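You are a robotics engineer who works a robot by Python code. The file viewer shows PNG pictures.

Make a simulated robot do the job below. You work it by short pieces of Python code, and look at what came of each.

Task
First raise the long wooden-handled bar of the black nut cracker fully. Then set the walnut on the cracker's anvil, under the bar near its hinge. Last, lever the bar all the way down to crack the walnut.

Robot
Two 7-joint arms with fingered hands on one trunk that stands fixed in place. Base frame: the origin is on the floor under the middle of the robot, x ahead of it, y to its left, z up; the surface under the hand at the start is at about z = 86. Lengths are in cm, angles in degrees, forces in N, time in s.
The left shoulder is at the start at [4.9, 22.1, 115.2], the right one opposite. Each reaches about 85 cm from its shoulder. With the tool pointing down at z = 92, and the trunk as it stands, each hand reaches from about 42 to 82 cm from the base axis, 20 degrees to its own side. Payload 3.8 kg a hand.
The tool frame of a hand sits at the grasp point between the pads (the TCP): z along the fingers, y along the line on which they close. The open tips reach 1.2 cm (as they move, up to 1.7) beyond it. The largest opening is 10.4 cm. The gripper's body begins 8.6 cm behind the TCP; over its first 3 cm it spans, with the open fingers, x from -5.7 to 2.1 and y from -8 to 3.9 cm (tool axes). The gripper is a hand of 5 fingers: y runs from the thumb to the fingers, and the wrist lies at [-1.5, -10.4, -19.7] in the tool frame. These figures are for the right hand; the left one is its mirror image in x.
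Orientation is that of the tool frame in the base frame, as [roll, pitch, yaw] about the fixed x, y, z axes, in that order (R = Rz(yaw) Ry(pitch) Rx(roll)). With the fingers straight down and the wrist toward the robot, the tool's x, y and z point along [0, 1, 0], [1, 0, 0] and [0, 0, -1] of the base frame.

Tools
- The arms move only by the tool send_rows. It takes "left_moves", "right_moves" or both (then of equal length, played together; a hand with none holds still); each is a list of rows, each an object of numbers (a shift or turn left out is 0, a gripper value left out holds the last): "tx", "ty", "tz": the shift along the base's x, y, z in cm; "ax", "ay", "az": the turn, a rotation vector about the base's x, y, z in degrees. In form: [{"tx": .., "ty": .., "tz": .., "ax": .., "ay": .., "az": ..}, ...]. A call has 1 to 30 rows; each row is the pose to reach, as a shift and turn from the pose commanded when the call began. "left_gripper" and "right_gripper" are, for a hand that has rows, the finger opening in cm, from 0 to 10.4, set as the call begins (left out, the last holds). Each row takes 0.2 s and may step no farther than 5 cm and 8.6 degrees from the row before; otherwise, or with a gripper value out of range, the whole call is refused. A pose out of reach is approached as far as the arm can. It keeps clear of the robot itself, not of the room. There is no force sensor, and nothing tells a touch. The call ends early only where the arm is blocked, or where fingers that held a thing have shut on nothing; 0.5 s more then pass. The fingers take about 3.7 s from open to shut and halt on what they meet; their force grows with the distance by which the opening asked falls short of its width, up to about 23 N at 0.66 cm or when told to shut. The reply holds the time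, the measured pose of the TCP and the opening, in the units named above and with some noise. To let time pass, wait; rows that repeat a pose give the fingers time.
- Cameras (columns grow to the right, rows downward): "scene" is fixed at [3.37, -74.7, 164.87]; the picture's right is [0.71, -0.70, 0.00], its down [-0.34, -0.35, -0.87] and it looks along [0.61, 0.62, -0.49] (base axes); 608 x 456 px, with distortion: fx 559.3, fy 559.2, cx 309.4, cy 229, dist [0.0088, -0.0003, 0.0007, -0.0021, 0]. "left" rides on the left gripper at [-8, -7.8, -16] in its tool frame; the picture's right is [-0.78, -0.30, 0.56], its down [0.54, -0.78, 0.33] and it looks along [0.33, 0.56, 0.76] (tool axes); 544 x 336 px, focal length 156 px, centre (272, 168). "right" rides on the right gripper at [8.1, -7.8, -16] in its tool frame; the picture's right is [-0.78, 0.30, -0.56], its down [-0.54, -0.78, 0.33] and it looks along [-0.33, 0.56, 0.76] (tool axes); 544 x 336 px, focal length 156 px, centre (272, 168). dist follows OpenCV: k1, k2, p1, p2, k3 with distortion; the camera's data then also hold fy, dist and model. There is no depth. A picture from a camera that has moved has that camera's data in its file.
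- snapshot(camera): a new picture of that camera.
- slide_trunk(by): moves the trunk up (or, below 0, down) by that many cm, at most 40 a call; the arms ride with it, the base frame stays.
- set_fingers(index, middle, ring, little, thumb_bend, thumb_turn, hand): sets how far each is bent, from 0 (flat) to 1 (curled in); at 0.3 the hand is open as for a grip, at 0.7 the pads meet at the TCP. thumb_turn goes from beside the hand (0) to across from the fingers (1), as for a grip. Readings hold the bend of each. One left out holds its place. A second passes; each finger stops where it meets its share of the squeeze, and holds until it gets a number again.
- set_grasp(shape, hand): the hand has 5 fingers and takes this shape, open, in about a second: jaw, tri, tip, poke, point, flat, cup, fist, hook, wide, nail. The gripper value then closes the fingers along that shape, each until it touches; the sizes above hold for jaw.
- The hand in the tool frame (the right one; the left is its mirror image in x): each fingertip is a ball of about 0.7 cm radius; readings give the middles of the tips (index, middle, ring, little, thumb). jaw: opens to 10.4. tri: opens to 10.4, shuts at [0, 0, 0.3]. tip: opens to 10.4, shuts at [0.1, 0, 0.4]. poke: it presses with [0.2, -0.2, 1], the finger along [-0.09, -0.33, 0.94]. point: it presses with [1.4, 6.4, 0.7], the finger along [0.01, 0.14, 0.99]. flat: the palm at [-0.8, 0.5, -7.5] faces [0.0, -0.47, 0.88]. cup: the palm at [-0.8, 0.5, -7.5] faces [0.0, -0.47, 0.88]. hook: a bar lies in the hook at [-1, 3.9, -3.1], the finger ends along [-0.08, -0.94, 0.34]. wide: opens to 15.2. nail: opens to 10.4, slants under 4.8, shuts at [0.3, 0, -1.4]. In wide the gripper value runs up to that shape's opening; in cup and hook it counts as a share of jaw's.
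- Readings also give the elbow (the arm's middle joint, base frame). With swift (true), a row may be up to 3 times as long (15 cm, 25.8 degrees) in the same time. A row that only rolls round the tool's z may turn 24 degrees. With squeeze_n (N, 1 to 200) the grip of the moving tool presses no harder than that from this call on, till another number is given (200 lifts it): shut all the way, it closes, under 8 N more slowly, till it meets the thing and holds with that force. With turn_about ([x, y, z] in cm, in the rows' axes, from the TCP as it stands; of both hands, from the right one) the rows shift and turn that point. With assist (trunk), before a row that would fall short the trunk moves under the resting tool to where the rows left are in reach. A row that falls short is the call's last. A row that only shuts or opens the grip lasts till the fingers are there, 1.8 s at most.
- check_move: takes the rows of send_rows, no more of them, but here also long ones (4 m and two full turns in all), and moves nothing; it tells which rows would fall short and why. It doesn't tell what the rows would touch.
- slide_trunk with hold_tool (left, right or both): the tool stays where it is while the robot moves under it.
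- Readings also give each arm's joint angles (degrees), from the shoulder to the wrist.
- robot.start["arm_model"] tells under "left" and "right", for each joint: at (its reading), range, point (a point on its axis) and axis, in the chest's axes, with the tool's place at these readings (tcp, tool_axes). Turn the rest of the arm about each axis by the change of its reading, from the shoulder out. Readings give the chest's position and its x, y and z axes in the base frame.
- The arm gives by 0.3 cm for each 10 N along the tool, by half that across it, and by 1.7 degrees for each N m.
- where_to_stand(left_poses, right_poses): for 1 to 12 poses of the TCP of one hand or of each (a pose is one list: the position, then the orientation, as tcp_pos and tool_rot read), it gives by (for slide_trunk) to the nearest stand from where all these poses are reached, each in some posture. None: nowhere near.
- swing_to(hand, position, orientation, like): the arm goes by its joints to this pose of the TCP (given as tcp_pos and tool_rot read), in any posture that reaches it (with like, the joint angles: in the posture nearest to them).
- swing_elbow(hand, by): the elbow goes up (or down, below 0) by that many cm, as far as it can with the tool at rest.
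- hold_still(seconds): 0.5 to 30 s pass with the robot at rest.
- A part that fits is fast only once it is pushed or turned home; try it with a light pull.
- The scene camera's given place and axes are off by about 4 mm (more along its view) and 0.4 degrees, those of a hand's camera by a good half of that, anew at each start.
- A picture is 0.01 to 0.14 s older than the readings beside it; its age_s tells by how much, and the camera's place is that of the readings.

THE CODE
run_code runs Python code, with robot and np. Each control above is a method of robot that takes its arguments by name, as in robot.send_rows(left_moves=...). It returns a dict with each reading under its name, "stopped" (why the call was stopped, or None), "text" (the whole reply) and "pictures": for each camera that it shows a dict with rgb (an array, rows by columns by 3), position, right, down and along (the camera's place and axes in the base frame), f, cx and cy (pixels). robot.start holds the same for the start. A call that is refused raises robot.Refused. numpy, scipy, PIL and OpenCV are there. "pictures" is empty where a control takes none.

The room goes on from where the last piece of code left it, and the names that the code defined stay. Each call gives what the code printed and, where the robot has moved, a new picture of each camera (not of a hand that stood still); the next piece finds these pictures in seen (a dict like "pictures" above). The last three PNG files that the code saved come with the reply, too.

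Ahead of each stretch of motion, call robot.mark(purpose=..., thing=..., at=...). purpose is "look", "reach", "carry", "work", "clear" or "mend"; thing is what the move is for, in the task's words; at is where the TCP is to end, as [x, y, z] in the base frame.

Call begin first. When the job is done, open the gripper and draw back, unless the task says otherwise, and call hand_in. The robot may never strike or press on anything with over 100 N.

Request:
begin()

```text
The code runs in /workdir/runs/start0.
clock: 0.0
left_tcp_pos: [43.19, -1.26, 145.65]
left_tool_rot: [-180.0, 0.0, 90.0]
left_gripper_width: 10.39
left_shape: jaw
left_bend: [0.3, 0.3, 0.3, 0.3, 0.3, 0.97]
left_fingertips: [[-0.53, 5.89, 0.29], [1.07, 5.86, 0.44], [2.82, 6.05, -0.02], [4.28, 5.71, -2.0], [0.05, -5.88, 0.21]]
left_joint angles: [152.6, -5.9, -68.5, 30.5, 82.3, -115.2, 38.1]
left_elbow: [20.49, 16.49, 139.4]
right_tcp_pos: [38.35, -36.17, 133.56]
right_tool_rot: [180.0, -0.1, 90.0]
right_gripper_width: 10.37
right_shape: jaw
right_bend: [0.3, 0.3, 0.3, 0.3, 0.3, 0.97]
right_fingertips: [[0.72, 5.76, 0.33], [-1.07, 5.87, 0.47], [-2.87, 5.96, 0.07], [-4.32, 5.73, -1.89], [-0.03, -5.92, 0.2]]
right_joint angles: [140.8, 67.9, -70.3, 92.8, 93.8, -115.2, 26.1]
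right_elbow: [14.18, -48.15, 125.28]
trunk travel left (down, up): [-23.0, 22.7]
chest position: [0.95, -0.06, 115.86]
chest axes: [[0.9908, -0.0002, -0.1355], [0.0002, 1.0, 0.0001], [0.1355, -0.0001, 0.9908]]
at 0 s; pictures: scene, right, left
```

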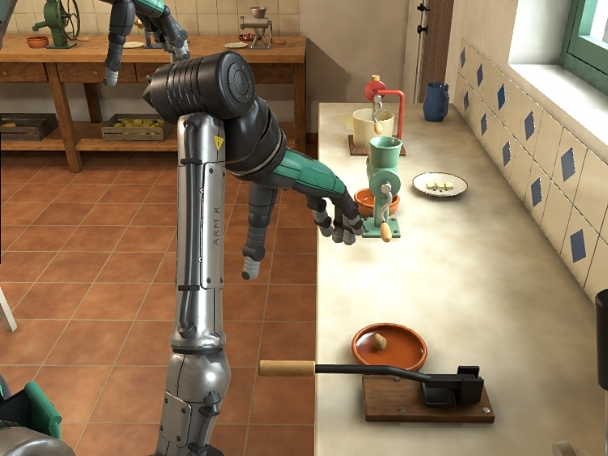

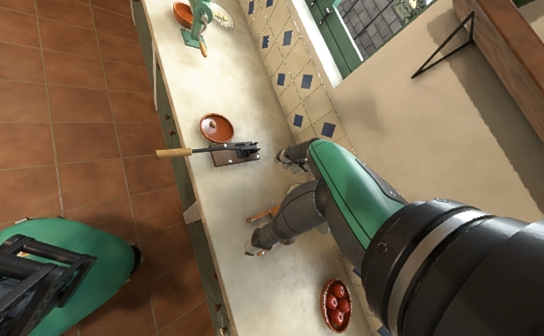

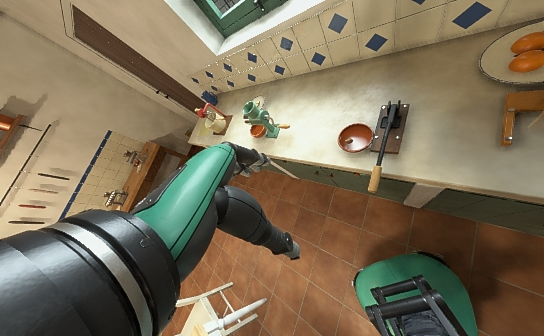

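```python
from PIL import Image
import cv2, json
S=robot.start
print(S.keys())
for k,p in S['pictures'].items():
    print(k,{a:(b if a!='rgb' else b.shape) for a,b in p.items()})
print(S['arm_model'])
def crop(p,box,s,name):
    im=Image.fromarray(p['rgb']).crop(box); im=im.resize((int(im.width*s),int(im.height*s)),Image.LANCZOS); im.save(name)
P=S['pictures']
crop(P['scene'],(240,300,520,440),4.5,'a.png')
crop(P['right'],(145,100,275,180),9,'b.png')
crop(P['left'],(320,85,430,205),8,'c.png')
```

```text
dict_keys(['stopped', 'text', 'clock', 'left_tcp_pos', 'left_tool_rot', 'left_gripper_width', 'left_shape', 'left_bend', 'left_fingertips', 'left_joint angles', 'left_elbow', 'right_tcp_pos', 'right_tool_rot', 'right_gripper_width', 'right_shape', 'right_bend', 'right_fingertips', 'right_joint angles', 'right_elbow', 'trunk travel left (down, up)', 'chest position', 'chest axes', 'pictures', 'arm_model'])
scene {'position': array([  3.37, -74.7 , 164.87]), 'right': array([ 0.7142, -0.7   ,  0.    ]), 'down': array([-0.3412, -0.3481, -0.8732]), 'along': array([ 0.6112,  0.6236, -0.4874]), 'f': 559.3, 'cx': 309.4, 'cy': 229.0, 'fy': 559.2, 'dist': array([ 0.0088, -0.0003,  0.0007, -0.0021,  0.    ]), 'model': 'radial', 'age_s': 0.027, 'rgb': (456, 608, 3)}
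right {'position': array([ 30.64, -28.3 , 149.48]), 'right': array([ 0.2965, -0.7762,  0.5565]), 'down': array([-0.7765, -0.5351, -0.3326]), 'along': array([ 0.5559, -0.3335, -0.7614]), 'f': 156.5, 'cx': 272.0, 'cy': 168.0, 'age_s': 0.032, 'rgb': (336, 544, 3)}
left {'position': array([ 35.29,  -9.18, 161.73]), 'right': array([-0.2965, -0.7757, -0.5572]), 'down': array([-0.7769,  0.5352, -0.3315]), 'along': array([ 0.5554,  0.3346, -0.7613]), 'f': 156.5, 'cx': 272.0, 'cy': 168.0, 'age_s': 0.026, 'rgb': (336, 544, 3)}
{'left': {'at': [152.61, -5.9, -68.45, 30.52, 82.32, -115.17, 38.09], 'range': [[-66.0, 170.0], [-23.0, 147.0], [-147.0, 147.0], [2.0, 144.0], [-164.0, 164.0], [-115.0, 115.0], [-172.0, 172.0]], 'point': [[3.97, 15.22, 0.02], [3.97, 22.12, 0.02], [7.98, 21.22, 7.76], [16.23, 16.39, 26.06], [20.03, 12.73, 35.61], [24.62, 0.27, 53.53], [28.5, 0.27, 49.63]], 'axis': [[0.0, -1.0, 0.0001], [-0.888, 0.0001, 0.4598], [-0.4574, 0.1028, -0.8833], [0.8086, -0.3654, -0.4612], [-0.206, 0.5584, -0.8036], [-0.4381, -0.7869, -0.4345], [-0.7043, 0.0001, 0.7099]], 'slides': [False, False, False, False, False, False, False], 'tcp': [37.64, -1.23, 35.4], 'tool_axes': [[0.0002, 1.0, 0.0], [0.9908, -0.0002, 0.1353], [0.1353, 0.0, -0.9908]]}, 'right': {'at': [140.84, 67.88, -70.3, 92.78, 93.82, -115.17, 26.12], 'range': [[-66.0, 170.0], [-23.0, 147.0], [-147.0, 147.0], [2.0, 144.0], [-164.0, 164.0], [-115.0, 115.0], [-172.0, 172.0]], 'point': [[3.97, -15.19, 0.03], [3.97, -22.1, 0.03], [6.06, -30.21, 2.59], [11.77, -48.1, 11.19], [15.42, -46.6, 21.35], [21.61, -37.7, 40.84], [25.48, -37.7, 36.94]], 'axis': [[0.0, -1.0, 0.0001], [0.7755, -0.0001, -0.6313], [0.2377, -0.9264, 0.2922], [-0.9273, -0.1269, 0.3522], [0.2773, 0.3991, 0.874], [0.3127, -0.8976, 0.3107], [0.7043, -0.0003, -0.7099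]], 'slides': [False, False, False, False, False, False, False], 'tcp': [34.63, -36.21, 22.71], 'tool_axes': [[-0.0002, 1.0, -0.0007], [0.9908, 0.0003, 0.1353], [0.1353, -0.0006, -0.9908]]}}
at 0 s; pictures: a.png, b.png, c.png
```

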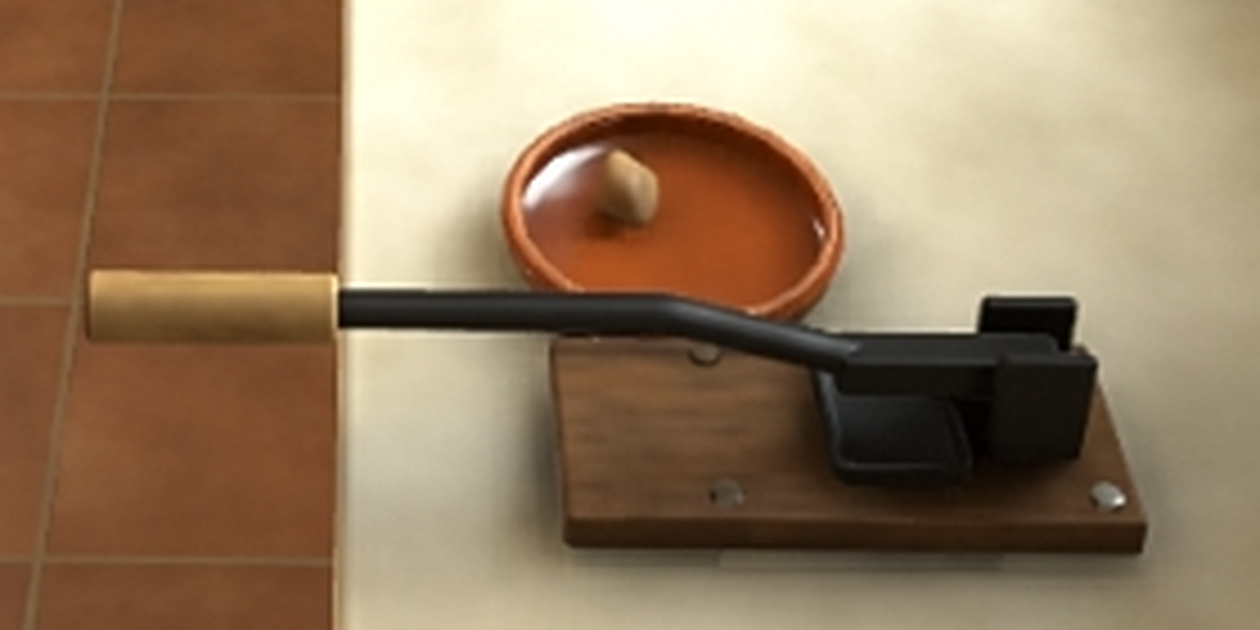

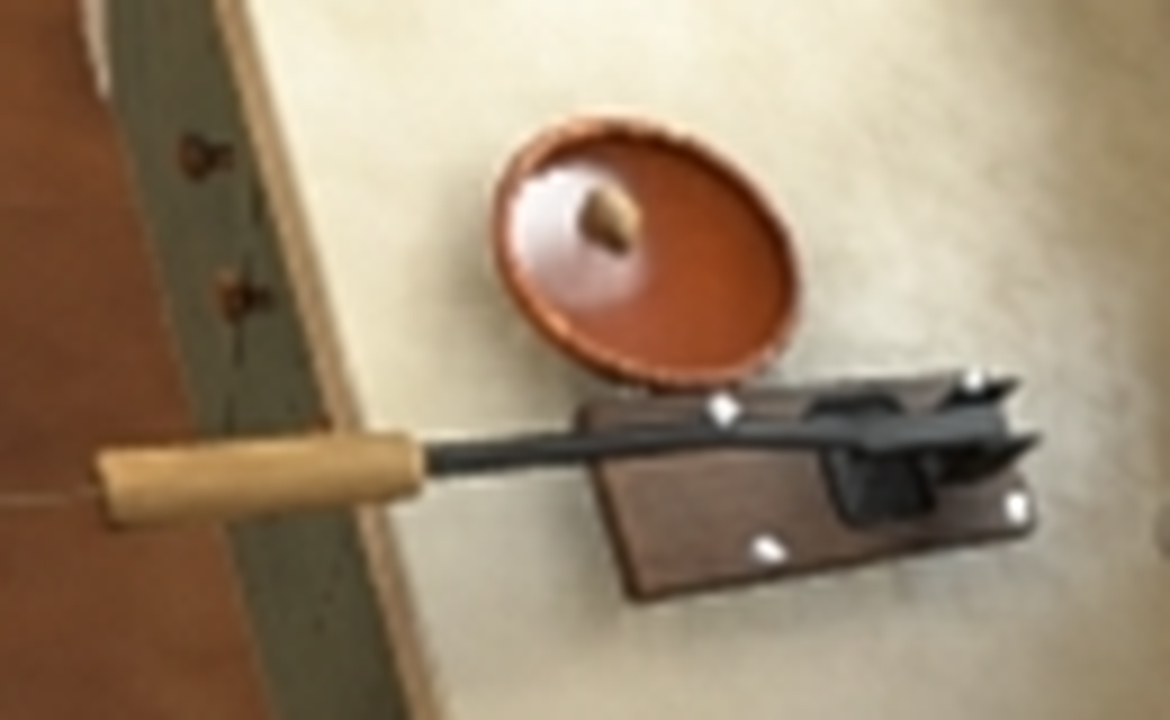

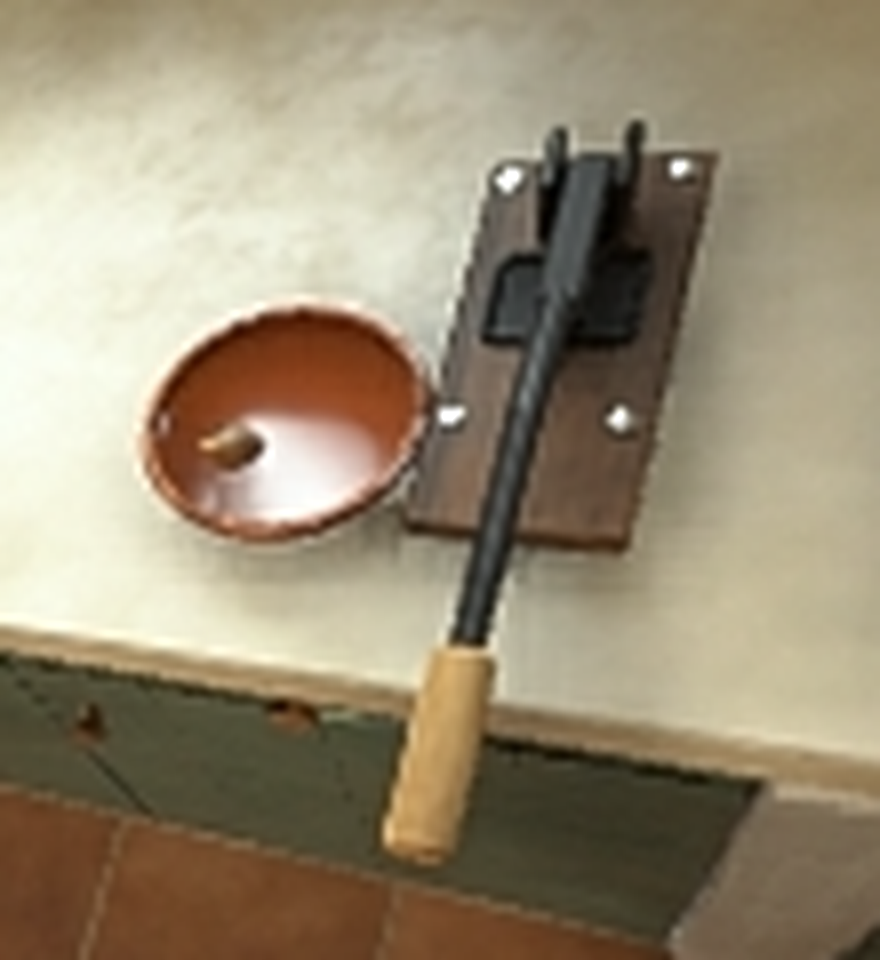

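```python
from scipy.spatial.transform import Rotation as Rot
np.set_printoptions(precision=2,suppress=True)
def ray(p,u,v):
    f=p['f'];fy=p.get('fy',f)
    x=(u-p['cx'])/f;y=(v-p['cy'])/fy
    if 'dist' in p:
        K=np.array([[f,0,p['cx']],[0,fy,p['cy']],[0,0,1]])
        x,y=cv2.undistortPoints(np.array([[[u,v]]],float),K,np.array(p['dist']))[0,0]
    d=x*p['right']+y*p['down']+p['along']
    return np.array(p['position']),d/np.linalg.norm(d)
def proj(p,X):
    X=np.array(X,float)-p['position']; c=np.array([X@p['right'],X@p['down'],X@p['along']])
    f=p['f'];fy=p.get('fy',f)
    K=np.array([[f,0,p['cx']],[0,fy,p['cy']],[0,0,1]])
    return cv2.projectPoints(c[None],np.zeros(3),np.zeros(3),K,np.array(p.get('dist',np.zeros(5))))[0][0,0]
def tri(obs):
    A=np.zeros((3,3));b=np.zeros(3);R=[]
    for p,(u,v) in obs:
        o,d=ray(p,u,v);M=np.eye(3)-np.outer(d,d);A+=M;b+=M@o;R.append((o,M))
    X=np.linalg.solve(A,b)
    return X,np.array([np.linalg.norm(M@(X-o)) for o,M in R])
def onz(p,uv,z):
    o,d=ray(p,*uv);return o+d*(z-o[2])/d[2]
A=lambda x,y:(P['scene'],(240+x/4.5-.5,300+y/4.5-.5))
B=lambda x,y:(P['right'],(145+x/9-.5,100+y/9-.5))
C=lambda x,y:(P['left'],(320+x/8-.5,85+y/8-.5))
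pts={
'h_end':[A(88,306),B(103,490),C(418,845)],
'h_in':[A(338,308),B(424,462),C(465,650)],
'bend':[A(670,312),C(535,372)],
'walnut':[A(628,188),B(608,220),C(232,447)],
'screwFR':[A(727,493),B(768,548),C(620,418)],
'screwFL':[A(705,352),B(723,408),C(451,415)],
'screwBR':[A(1107,495),B(1016,506),C(681,167)],
'screwBL':[B(975,380),C(509,179)],
'boardFR':[A(566,520),B(635,597),C(628,538)],
'boardFL':[A(553,343),B(585,402),C(405,520)],
'boardBR':[A(1146,522),B(1040,525),C(718,152)],
'cheekR_back':[A(1096,357),B(1040,437),C(640,122)],
'cheekL_back':[A(1076,298),B(1020,381),C(560,127)],
'anvFR':[A(838,472),B(850,522),C(636,338)],
'anvBR':[A(968,470),B(930,510),C(652,254)],
'barjoin':[A(850,355),B(860,435),C(562,295)],
}
for k,o in pts.items():
    print(k,*tri(o))
```

```text
h_end [ 50.26 -14.1   93.81] [0.15 0.14 0.02]
h_in [ 57.4  -21.18  93.69] [0.17 0.35 0.2 ]
bend [ 66.85 -31.    94.38] [0.69 0.69]
walnut [ 77.39 -20.01  87.08] [0.1  0.2  0.23]
screwFR [ 66.03 -34.82  87.47] [0.32 0.33 0.16]
screwFL [ 71.26 -29.45  87.68] [0.15 0.34 0.2 ]
screwBR [ 76.77 -45.43  87.47] [0.23 0.23 0.03]
screwBL [ 82.18 -39.98  87.8 ] [0.25 0.25]
boardFR [ 60.34 -31.05  87.28] [0.16 0.09 0.1 ]
boardFL [ 67.45 -24.25  87.24] [0.17 0.3  0.13]
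boardBR [ 76.62 -47.16  87.35] [0.13 0.32 0.2 ]
cheekR_back [ 77.42 -43.47  92.89] [0.01 0.2  0.18]
cheekL_back [ 79.82 -41.16  92.87] [0.02 0.17 0.15]
anvFR [ 69.2  -37.66  88.42] [0.19 0.3  0.11]
anvBR [ 72.94 -41.13  88.22] [0.01 0.09 0.09]
barjoin [ 72.03 -35.73  91.38] [0.08 0.15 0.08]
at 0 s; pictures: none, as the robot has not moved
```

```python
def avg(cam,n=6):
    ps=[robot.snapshot(camera=cam)['pictures'][cam] for i in range(n)]
    p=dict(ps[-1]);p['rgb']=np.mean([q['rgb'].astype(float) for q in ps],0).round().astype(np.uint8)
    for k in ['position','right','down','along']: p[k]=np.mean([q[k] for q in ps],0)
    return p
P0={c:avg(c) for c in ['scene','left','right']}
def crop(p,box,s,name,g=1.0):
    a=(255*(p['rgb']/255.)**g).astype(np.uint8)
    im=Image.fromarray(a).crop(box); im=im.resize((int(im.width*s),int(im.height*s)),Image.BICUBIC); im.save(name); return im
crop(P0['scene'],(405,355,505,425),12,'a.png',0.5)
crop(P0['left'],(300,0,544,220),5,'b.png',0.8)
crop(P0['scene'],(0,0,608,456),2,'c.png',0.8)
av=np.array([78.62,-42.32,0])-np.array([50.26,-14.1,0]);av/=np.linalg.norm(av);lv=np.array([-av[1],av[0],0]);zv=np.array([0,0,1.])
H0=np.array([77.2,-40.9,0])
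def cf(X): X=np.array(X)-H0; return np.array([X@av,X@lv,X[2]])
def wf(a,l,z): return H0+a*av+l*lv+z*zv
print(av)
for k,o in pts.items(): print(k,cf(tri(o)[0]))
for uv in [(316,440),(317,300),(318,150),(590,310),(520,210)]: print(uv,cf(onz(P['scene'],uv,85.6)))
```

```text
[ 0.71 -0.71  0.  ]
h_end [-38.    -0.01  93.81]
h_in [-27.95   0.01  93.69]
bend [-14.32  -0.28  94.38]
walnut [-14.6   14.94  87.08]
screwFR [-12.2   -3.57  87.47]
screwFL [-12.29   3.92  87.68]
screwBR [ 2.89 -3.51 87.47]
screwBL [ 2.88  4.17 87.8 ]
boardFR [-18.89  -4.91  87.28]
boardFL [-18.66   4.93  87.24]
boardBR [ 4.   -4.85 87.35]
cheekR_back [ 1.97 -1.67 92.89]
cheekL_back [ 2.04  1.67 92.87]
anvFR [-7.96 -3.35 88.42]
anvBR [-2.85 -3.17 88.22]
barjoin [-7.31  0.02 91.38]
(316, 440) [-27.83  -9.05  85.6 ]
(317, 300) [-27.5   31.48  85.6 ]
(318, 150) [-26.69 129.13  85.6 ]
(590, 310) [35.57 28.14 85.6 ]
(520, 210) [35.64 78.58 85.6 ]
at 0 s; pictures: a.png, b.png, c.png
```

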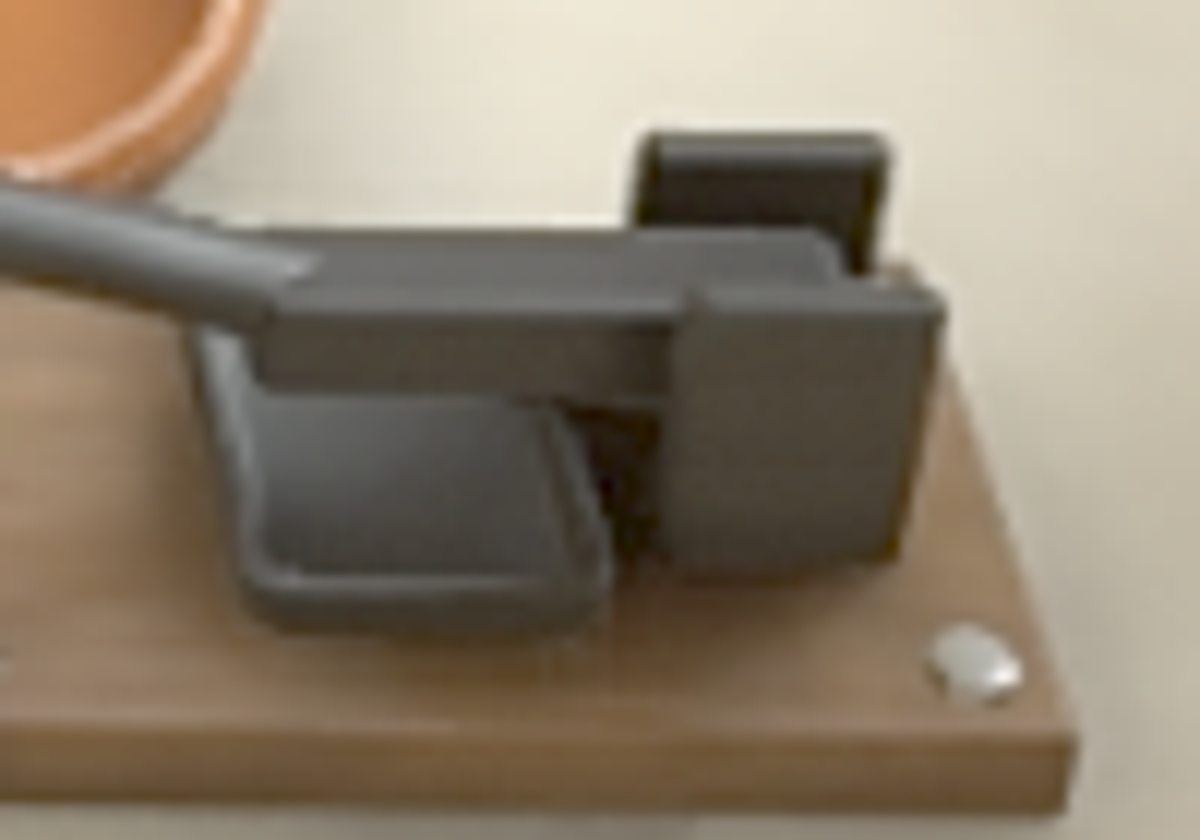

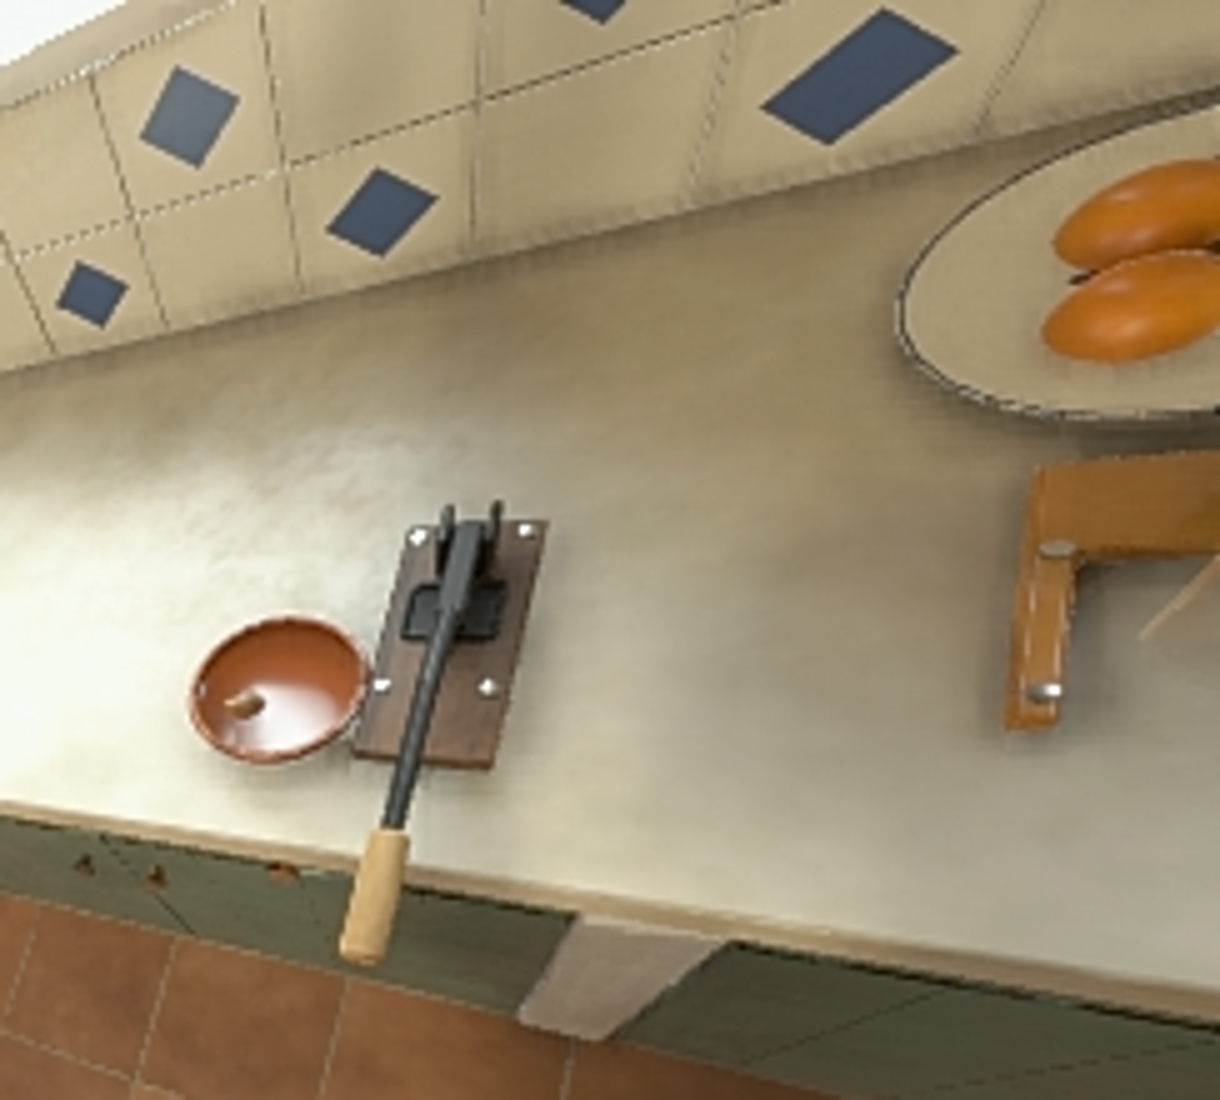

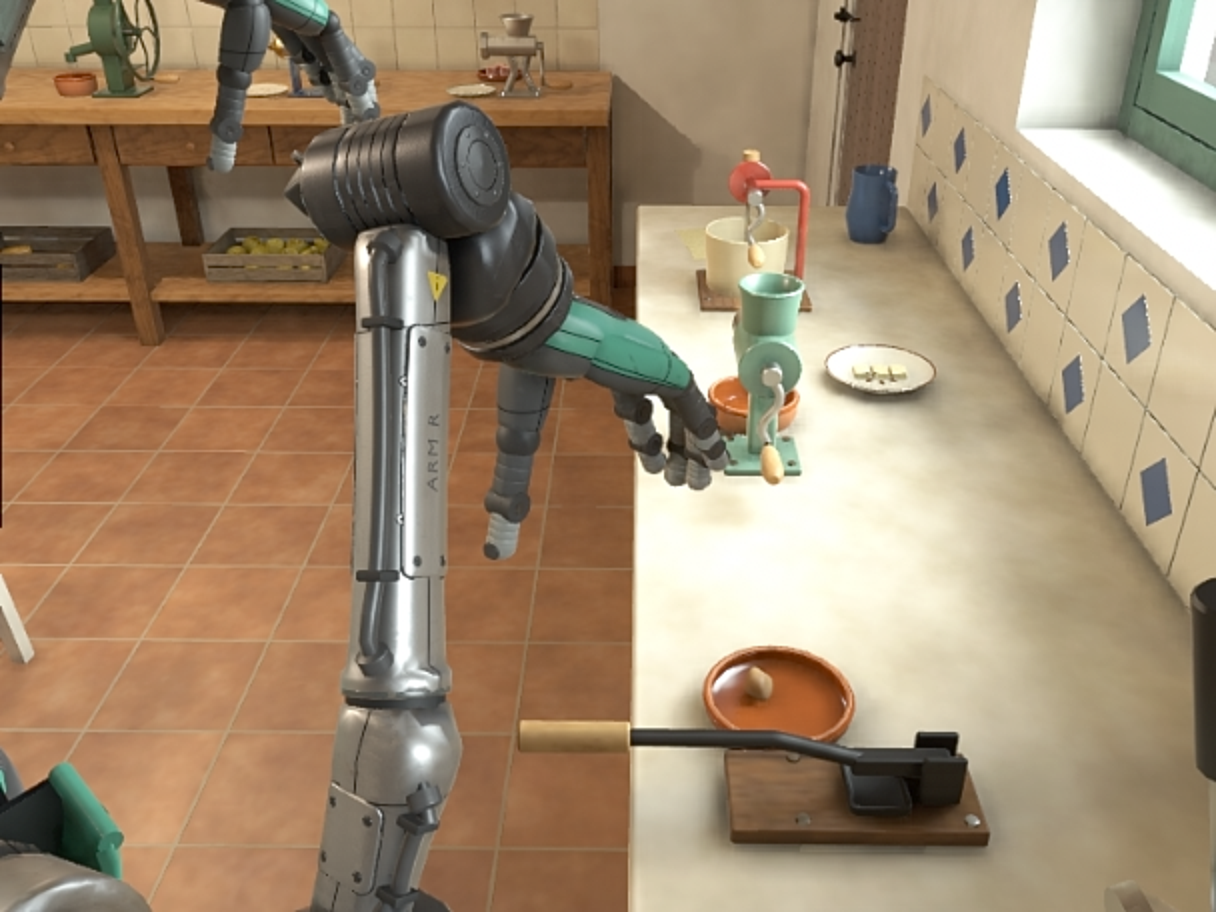

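```python
crop(P0['right'],(200,130,380,300),6,'a.png',0.7)
def onl(p,uv,l):
    o,d=ray(p,*uv);t=(l-(o-H0)@lv)/(d@lv);return o+t*d
for uv in [(300+1005/5,727/5),(300+1035/5,468/5),(544,90),(544,110)]: print('wood',cf(onz(P0['left'],uv,87.5)))
for l in [-30,-40,-45,-50,-55]:
    X=onl(P0['scene'],(604,295),l);Y=onl(P0['scene'],(604,385),l)
    print(l,cf(X),cf(Y),X,proj(P0['right'],X),proj(P0['left'],X),proj(P0['left'],Y))
# hinge details from the scene
s=lambda x,y:(405+x/12-.5,355+y/12-.5)
for n,xy,l in [('cheekR top front',(690,305),-1.95),('cheekR top back',(945,310),-1.95),('cheekR bot front',(660,565),-1.95),('cheekR bot back',(898,562),-1.95),('bar top near',(500,312),-0.95),('bar bot near',(500,398),-0.95),('bar top far',(500,230),0.95),('bar back far',(818,232),0.95),('cheekL front',(640,135),1.95),('cheekL back',(890,135),1.95)]:
    print(n,cf(onl(P0['scene'],s(*xy),l)))
print('handle dia',(342-271)/4.5/559*((wf(-33,0,93.8)-P0['scene']['position'])@P0['scene']['along']))
print(cf([4.9,-22.1,115.2]))
```

```text
wood [-13.98 -29.28  87.5 ]
wood [  4.86 -29.27  87.5 ]
wood [  5.14 -35.84  87.5 ]
wood [ -1.85 -36.07  87.5 ]
-30 [  0.76 -30.   131.72] [  3.87 -30.   119.52] [ 56.58 -62.7  131.72] [369.33 184.57] [ 756.88 -161.05] [624.44 -32.91]
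-40 [ -5.59 -40.   138.92] [ -3.16 -40.   129.37] [ 45.02 -65.31 138.92] [421.56 235.  ] [ 2367.01 -1011.35] [1071.75 -223.5 ]
-45 [ -8.77 -45.   142.52] [ -6.68 -45.   134.29] [ 39.24 -66.61 142.52] [466.58 278.49] [-3254.01  1957.09] [2486.78 -826.41]
-50 [-11.95 -50.   146.12] [-10.19 -50.   139.22] [ 33.46 -67.91 146.12] [540.28 349.66] [-704.    610.44] [-2577.2   1331.22]
-55 [-15.13 -55.   149.72] [-13.71 -55.   144.15] [ 27.68 -69.22 149.72] [682.82 487.32] [-300.61  397.41] [-592.22  485.47]
cheekR top front [-1.86 -1.95 92.87]
cheekR top back [ 1.93 -1.95 92.8 ]
cheekR bot front [-1.61 -1.95 87.55]
cheekR bot back [ 1.99 -1.95 87.64]
bar top near [-4.34 -0.95 91.73]
bar bot near [-4.13 -0.95 89.98]
bar top far [-3.92  0.95 91.57]
bar back far [ 0.94  0.95 91.57]
cheekL front [-1.69  1.95 92.59]
cheekL back [ 2.14  1.95 92.62]
handle dia 2.852423127768581
[-64.51 -37.67 115.2 ]
at 0 s; pictures: a.png
```

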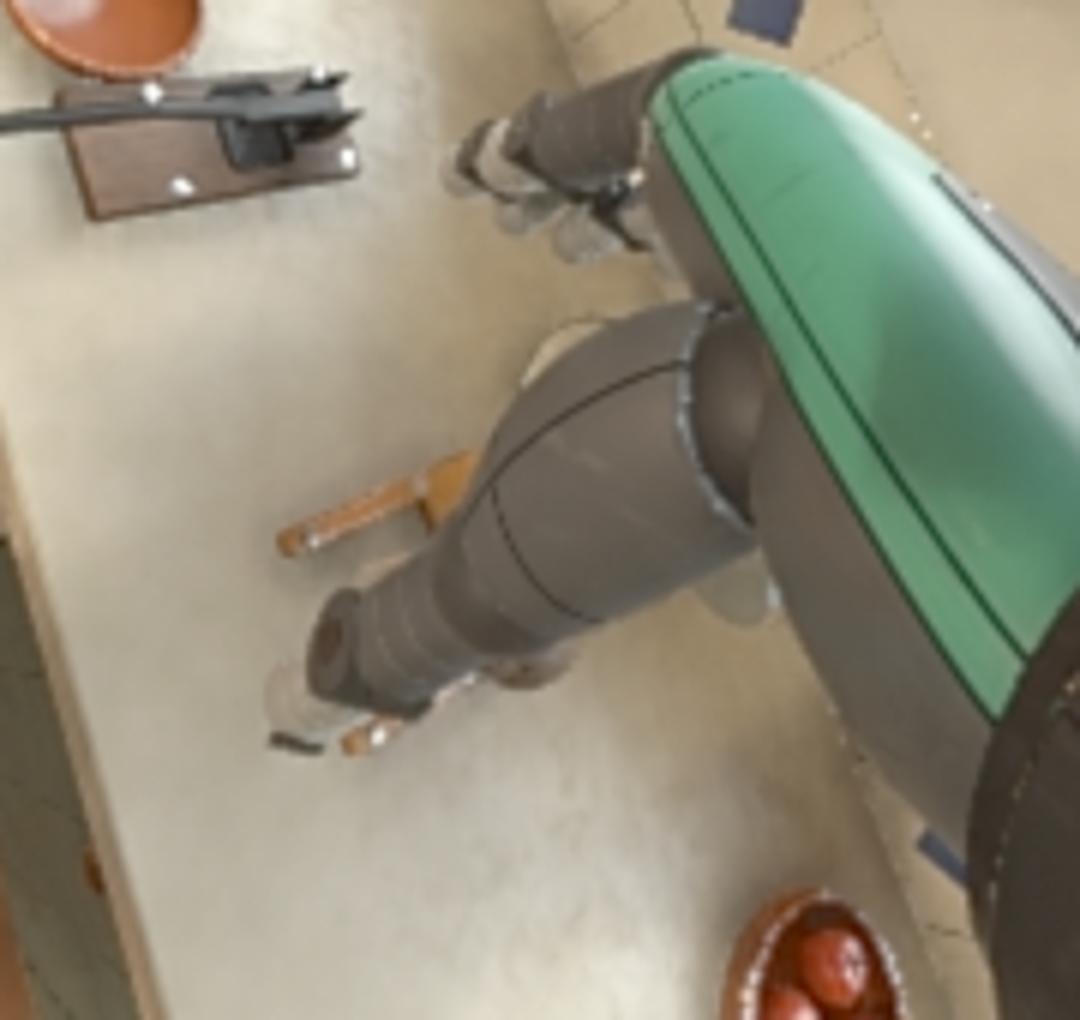

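```python
HZ=90.8;HA=0.1
def barframe(th):
    t=np.radians(th); r=-np.cos(t)*av+np.sin(t)*zv; n=np.sin(t)*av+np.cos(t)*zv; return r,n
def hpt(th,r=33,n=2.95):
    R,N=barframe(th); return wf(HA,0,HZ)+r*R+n*N
def gR(th,t,d=0):
    # index toward the handle's end; t: roll round the handle (0 = from on top), d: diagonal (wrist outward)
    R,N=barframe(th);t=np.radians(t)
    z=lv*np.sin(t)-N*np.cos(t);y=lv*np.cos(t)+N*np.sin(t);x=np.cross(y,z)
    return np.c_[x,y,z]@Rot.from_euler('y',-d,degrees=True).as_matrix()
def eul(R): return Rot.from_matrix(R).as_euler('xyz',degrees=True)
def mat(e): return Rot.from_euler('xyz',e,degrees=True).as_matrix()
W=np.array([-1.5,-10.4,-19.7]);SH=np.array([4.9,-22.1,115.2])
for th in [0,60,75,85,95,105,115]:
  for t,d in [(53,0),(80,20),(113,0)]:
    R=gR(th,t,d);p=hpt(th,32);w=p+R@W
    r=robot.where_to_stand(right_poses=[list(map(float,np.r_[p,eul(R)]))])
    print(th,t,d,cf(w),round(np.linalg.norm(w-SH),1),r['text'][:150].replace('\n',' | '))
```

```text
0 53 0 [-30.4  -21.99  97.3 ] 41.6 by: 0.0
0 80 20 [-37.23 -20.54  86.81] 42.9 by: 0.0
0 113 0 [-30.4  -14.07  76.48] 56.7 by: -10.0
60 53 0 [ -9.52 -21.99 120.46] 57.4 by: -10.0
60 80 20 [-22.02 -20.54 121.13] 46.2 by: 0.0
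60 113 0 [-27.55 -14.07 110.05] 44.2 by: 0.0
75 53 0 [ -1.52 -21.99 121.94] 65.3 by: None
75 80 20 [-13.41 -20.54 125.82] 54.9 by: 0.0
75 113 0 [-21.63 -14.07 116.55] 49.0 by: 0.0
85 53 0 [  3.92 -21.99 121.75] 70.5 by: None
85 80 20 [ -7.13 -20.54 127.64] 61.2 by: None
85 113 0 [-16.82 -14.07 119.94] 53.4 by: -10.0
95 53 0 [  9.23 -21.99 120.62] 75.6 by: None
95 80 20 [ -0.62 -20.54 128.33] 67.4 by: None
95 113 0 [-11.51 -14.07 122.43] 58.5 by: -10.0
105 53 0 [ 14.27 -21.99 118.58] 80.4 by: None
105 80 20 [  5.91 -20.54 127.89] 73.6 by: None
105 113 0 [ -5.84 -14.07 123.97] 63.8 by: None
115 53 0 [ 18.88 -21.99 115.7 ] 84.9 by: None
115 80 20 [ 12.26 -20.54 126.32] 79.4 by: None
115 113 0 [  0.01 -14.07 124.49] 69.3 by: None
at 0 s; pictures: scene
```

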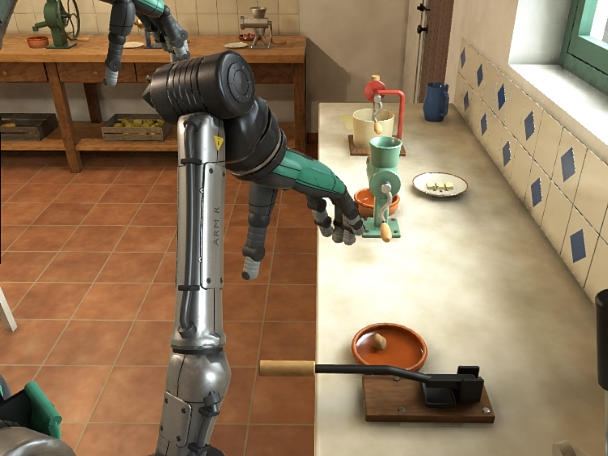

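```python
from scipy.optimize import least_squares, minimize
AM=S['arm_model']['right']
q0=np.array(AM['at']);PT=np.array(AM['point']);AX=np.array(AM['axis']);AX/=np.linalg.norm(AX,axis=1)[:,None];RG=np.array(AM['range'])
CH=[np.array(S['chest position']),np.array(S['chest axes']).T]
def fk(q,CH_=None):
    cp,cR=CH_ or CH
    R=np.eye(3);t=np.zeros(3);js=[]
    for i in range(7):
        js.append(cp+cR@(R@PT[i]+t))
        Ri=cv2.Rodrigues(AX[i]*np.radians(q[i]-q0[i]))[0]
        t=R@(PT[i]-Ri@PT[i])+t;R=R@Ri
    return cp+cR@(R@np.array(AM['tcp'])+t),cR@R@np.array(AM['tool_axes']).T,np.array(js)
p,R,js=fk(q0);print(p,eul(R),js,R.T@(js[5]-p),R.T@(js[6]-p))
for e in [2,10,20,30,50]:
    q=q0.copy();q[3]=e;_,_,js=fk(q);print(e,np.linalg.norm(js[5]-js[1]))
def wts(poses):
    return robot.where_to_stand(right_poses=[list(map(float,np.r_[p,eul(R)])) for p,R in poses])['text']
Rf=np.c_[[0,0,1],[0.6,-0.8,0],[0.8,0.6,0]]
for z in [88,100,112,124]:
    print(z,[(x,wts([([x,-22,z],Rf)])[4:]) for x in range(78,100,2)])
```

```text
[ 38.33 -36.28 133.67] [-179.99    0.03   90.01] [[  4.88 -15.25 115.35]
 [  4.88 -22.16 115.35]
 [  7.3  -30.27 117.6 ]
 [ 14.12 -48.16 125.35]
 [ 19.11 -46.67 134.92]
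 [ 27.89 -37.77 153.39]
 [ 31.19 -37.77 149.  ]] [ -1.5  -10.45 -19.72] [ -1.5   -7.14 -15.34]
2 62.08612644907789
10 62.27303406587969
20 62.08149738716493
30 61.419090078692335
50 58.70560729034097
code6:21: UserWarning: Gimbal lock detected. Setting third angle to zero since it is not possible to uniquely determine all angles.
  print(z,[(x,wts([([x,-22,z],Rf)])[4:]) for x in range(78,100,2)])
88 [(78, '-10.0'), (80, '-20.0'), (82, '-20.0'), (84, '-20.0'), (86, '-20.0'), (88, '-20.0'), (90, '-20.0'), (92, '-20.0'), (94, '-20.0'), (96, 'None'), (98, 'None')]
100 [(78, '-10.0'), (80, '-10.0'), (82, '-20.0'), (84, '-20.0'), (86, '-20.0'), (88, '-20.0'), (90, '-20.0'), (92, '-20.0'), (94, '-20.0'), (96, 'None'), (98, 'None')]
112 [(78, '-10.0'), (80, '-10.0'), (82, '-20.0'), (84, '-20.0'), (86, '-20.0'), (88, '-20.0'), (90, '-20.0'), (92, 'None'), (94, 'None'), (96, 'None'), (98, 'None')]
124 [(78, '-10.0'), (80, '-10.0'), (82, '-10.0'), (84, '-10.0'), (86, '-10.0'), (88, 'None'), (90, 'None'), (92, 'None'), (94, 'None'), (96, 'None'), (98, 'None')]
at 0 s; pictures: scene
```

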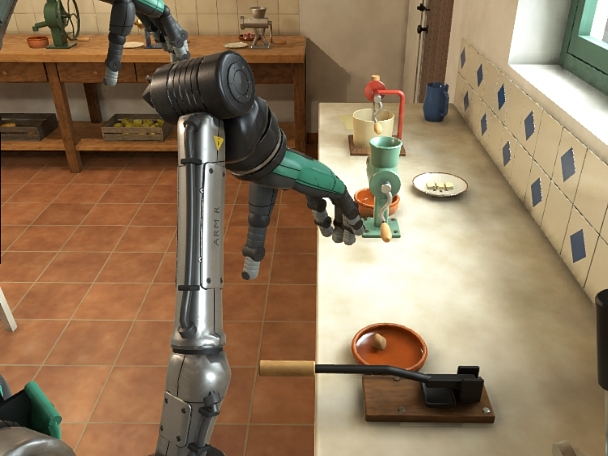

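```python
import warnings; warnings.filterwarnings('ignore')
def tiltR(tilt,yaw=0):
    R=np.c_[-av,lv,-zv]
    return Rot.from_rotvec(zv*np.radians(yaw)).as_matrix()@Rot.from_rotvec(-lv*np.radians(tilt)).as_matrix()@R
print(cf(H0+tiltR(25)[:,2]))
poses=[(hpt(0),gR(0,55)),(hpt(45),gR(45,75)),(hpt(75),gR(75,90)),(hpt(95),gR(95,110)),(wf(-14.6,15,88),tiltR(20)),(wf(-5.4,0,90),tiltR(25)),(hpt(0),gR(0,25))]
for p in poses: print(wts([p]))
print(wts(poses))
def ik(p,R,q,CH_=None,it=30):
    q=np.array(q,float)
    for k in range(it):
        p1,R1,js=fk(q,CH_)
        e=np.r_[p-p1,20*Rot.from_matrix(R@R1.T).as_rotvec()]
        if np.linalg.norm(e)<0.02:break
        J=np.zeros((6,7))
        for i in range(7):
            q2=q.copy();q2[i]+=.1;p2,R2,_=fk(q2,CH_);J[:,i]=np.r_[p2-p1,20*Rot.from_matrix(R2@R1.T).as_rotvec()]/.1
        q=np.clip(q+np.clip(J.T@np.linalg.solve(J@J.T+1e-4*np.eye(6),e),-8,8),RG[:,0],RG[:,1])
    return q,np.linalg.norm(e),js
from scipy.spatial.transform import Slerp, RotationSpline
from scipy.interpolate import CubicSpline, PchipInterpolator
def path(wps,v=3.5,w=7.0,nmin=3,pch=False):
    ps=np.array([p for p,R in wps],float);Rs=Rot.from_matrix([R for p,R in wps])
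    d=[max(np.linalg.norm(ps[i+1]-ps[i])/v,np.degrees((Rs[i+1]*Rs[i].inv()).magnitude())/w,1e-3) for i in range(len(ps)-1)]
    s=np.r_[0,np.cumsum(d)]
    cs=PchipInterpolator(s,np.array([cf(p) for p in ps])) if pch else CubicSpline(s,np.array([cf(p) for p in ps]),bc_type='natural');sl=Slerp(s,Rs)
    n=max(nmin,int(np.ceil(s[-1]+2.5)))
    vel=np.minimum(1,np.minimum((np.arange(n)+.7)/2.2,(n-np.arange(n)-.3)/3.2));u=np.cumsum(vel)/vel.sum()*s[-1];u=np.minimum(u,s[-1])
    return [(wf(*cs(x)),sl(x).as_matrix()) for x in u]
CHs=[np.array([9.,0,104.5]),Rot.from_euler('y',18,degrees=True).as_matrix()]
pS=np.array([38.35,-36.2,121.6]);RS=mat([180,0,90])
Rg=gR(0,55);pg=hpt(0)+0.8*Rg[:,2]
q=q0
for p,R in [(pS,RS)]+path([(pS,RS),(pg-7*Rg[:,2],Rg),(pg,Rg)])+[(hpt(th),gR(th,55+th*.45)) for th in range(5,101,5)]:
    q,e,js=ik(p,R,q,CHs);print(cf(p),q.round(),round(e,2),cf(js[3]),cf(js[5]))
```

```text
[ 0.42  0.   -0.91]
by: 0.0
by: 0.0
by: -10.0
by: -10.0
by: -20.0
by: -20.0
by: 0.0
by: -10.0
[-30.85 -24.07 121.6 ] [ 170.   75.  -82.  102.  104. -115.   31.] 2.3 [-36.29 -48.37 112.53] [-37.23 -32.53 141.38]
[-30.94 -23.62 120.82] [ 170.   77.  -84.  104.  105. -115.   30.] 0.75 [-36.41 -49.   111.62] [-37.19 -32.6  140.16]
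[-31.15 -22.52 118.91] [ 169.   83.  -83.  110.  106. -110.   30.] 0.0 [-36.67 -50.28 109.33] [-37.53 -33.23 137.49]
[-31.42 -21.08 116.46] [ 167.   89.  -84.  118.  107. -102.   28.] 0.0 [-37.37 -51.81 106.26] [-37.64 -33.77 133.81]
[-31.68 -19.6  114.03] [166.  96. -85. 125. 107. -93.  25.] 0.0 [-38.49 -53.18 103.15] [-37.56 -34.13 129.99]
[-31.93 -18.05 111.62] [165. 104. -88. 131. 107. -84.  22.] 0.01 [-40.   -54.32 100.07] [-37.29 -34.28 126.06]
[-32.15 -16.42 109.25] [163. 110. -92. 136. 106. -74.  16.] 0.01 [-41.79 -55.13  97.15] [-36.84 -34.16 122.05]
[-32.36 -14.68 106.93] [162. 117. -98. 140. 105. -65.  10.] 0.01 [-43.68 -55.61  94.53] [-36.21 -33.74 117.98]
[-32.54 -12.82 104.66] [ 162.  122. -105.  142.  105.  -56.    2.] 0.01 [-45.43 -55.76  92.35] [-35.41 -32.98 113.91]
[-32.69 -10.81 102.45] [ 161.  126. -114.  143.  105.  -48.   -9.] 0.01 [-46.73 -55.62  90.66] [-34.44 -31.85 109.85]
[-32.8   -8.64 100.31] [ 162.  128. -124.  142.  108.  -40.  -21.] 0.0 [-47.29 -55.18  89.39] [-33.32 -30.31 105.84]
[-32.88  -6.28  98.26] [ 166.  129. -136.  140.  113.  -35.  -36.] 0.0 [-47.05 -54.07  87.87] [-32.05 -28.34 101.91]
[-32.91  -3.72  96.3 ] [ 170.  128. -147.  137.  116.  -30.  -45.] 0.02 [-45.85 -53.14  87.54] [-31.41 -25.87  99.04]
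[-32.91  -1.43  94.69] [ 163.  115. -147.  135.  136.  -17.  -63.] 1.79 [-42.61 -54.27  93.1 ] [-31.15 -23.88  98.52]
[-32.9    0.05  93.7 ] [ 160.  107. -147.  134.  163.  -11.  -89.] 3.3 [-40.5  -53.85  96.28] [-31.   -22.41  98.47]
[-32.9    0.66  93.29] [ 163.  106. -147.  134.  164.  -10.  -93.] 6.05 [-40.07 -53.56  96.52] [-30.84 -22.11  99.68]
[-32.52   0.    96.61] [ 161.  107. -147.  133.  164.  -11.  -82.] 0.86 [-40.31 -53.73  96.42] [-30.76 -22.31  98.88]
[-31.89   0.    99.44] [ 163.  106. -146.  133.  164.  -11.  -74.] 0.02 [-40.03 -53.52  96.49] [-30.24 -22.3  100.17]
[-31.01   0.   102.19] [ 166.  106. -146.  132.  164.  -11.  -66.] 0.02 [-39.62 -53.23  96.74] [-29.53 -22.32 101.93]
[-29.9    0.   104.86] [ 169.  105. -145.  130.  164.  -10.  -58.] 0.02 [-39.12 -52.87  97.13] [-28.75 -22.31 103.65]
[-28.56   0.   107.42] [ 170.  103. -145.  128.  164.   -8.  -52.] 1.97 [-38.72 -52.67  97.78] [-27.87 -22.25 104.18]
[-27.     0.   109.85] [ 170.  101. -145.  126.  164.   -7.  -45.] 4.22 [-38.32 -52.47  98.57] [-26.91 -22.16 104.49]
[-25.24   0.   112.14] [ 170.   99. -145.  124.  164.   -5.  -39.] 6.24 [-37.89 -52.22  99.49] [-25.86 -22.04 104.88]
[-23.28   0.   114.27] [ 170.   96. -147.  121.  164.   -4.  -33.] 6.04 [-37.48 -51.95 100.51] [-24.89 -22.12 106.48]
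[-21.15   0.   116.22] [ 170.   93. -147.  118.  164.   -2.  -28.] 6.45 [-36.98 -51.54 101.8 ] [-23.64 -22.03 107.75]
[-18.85   0.   117.98] [ 93.  88. -58. 113. 164.  -0. -15.] 0.17 [-35.82 -50.2  103.95] [-22.45 -21.52 113.05]
[-16.41   0.   119.52] [ 155.   86. -120.  109.  164.    1.   -8.] 0.02 [-35.47 -49.59 105.72] [-21.1  -21.27 114.41]
[-13.85  -0.   120.85] [ 167.   82. -133.  105.  164.    2.   -0.] 0.01 [-35.24 -48.87 107.72] [-19.68 -20.99 115.75]
[-11.17   0.   121.95] [ 170.   77. -139.  100.  164.    2.    7.] 2.08 [-34.96 -47.84 109.6 ] [-17.88 -20.39 115.8 ]
[ -8.41   0.   122.82] [ 170.   73. -144.   95.  164.    2.   15.] 4.66 [-34.68 -46.54 111.4 ] [-15.98 -19.75 115.43]
[ -5.59  -0.   123.44] [ 170.   67. -146.   89.  164.    2.   24.] 4.76 [-34.57 -45.03 113.38] [-14.24 -19.32 116.49]
[ -2.73   0.   123.81] [ 170.   62. -147.   83.  164.    0.   33.] 1.72 [-34.68 -43.33 115.46] [-12.89 -18.97 119.41]
[  0.16   0.   123.93] [ 170.   57. -147.   76.  161.   -2.   44.] 2.63 [-34.93 -41.64 117.26] [-11.86 -18.8  122.74]
[  3.05   0.   123.8 ] [ 165.   53. -147.   68.  155.   -6.   56.] 1.58 [-34.46 -39.35 117.82] [ -9.61 -18.39 123.05]
[  5.91  -0.   123.42] [ 160.   49. -147.   58.  155.  -12.   62.] 0.06 [-33.85 -36.72 117.85] [ -7.19 -18.12 123.09]
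[  8.74  -0.   122.79] [ 153.   44. -146.   46.  158.  -18.   64.] 0.0 [-33.19 -33.45 117.36] [ -5.03 -17.61 123.69]
at 0 s; pictures: scene
```

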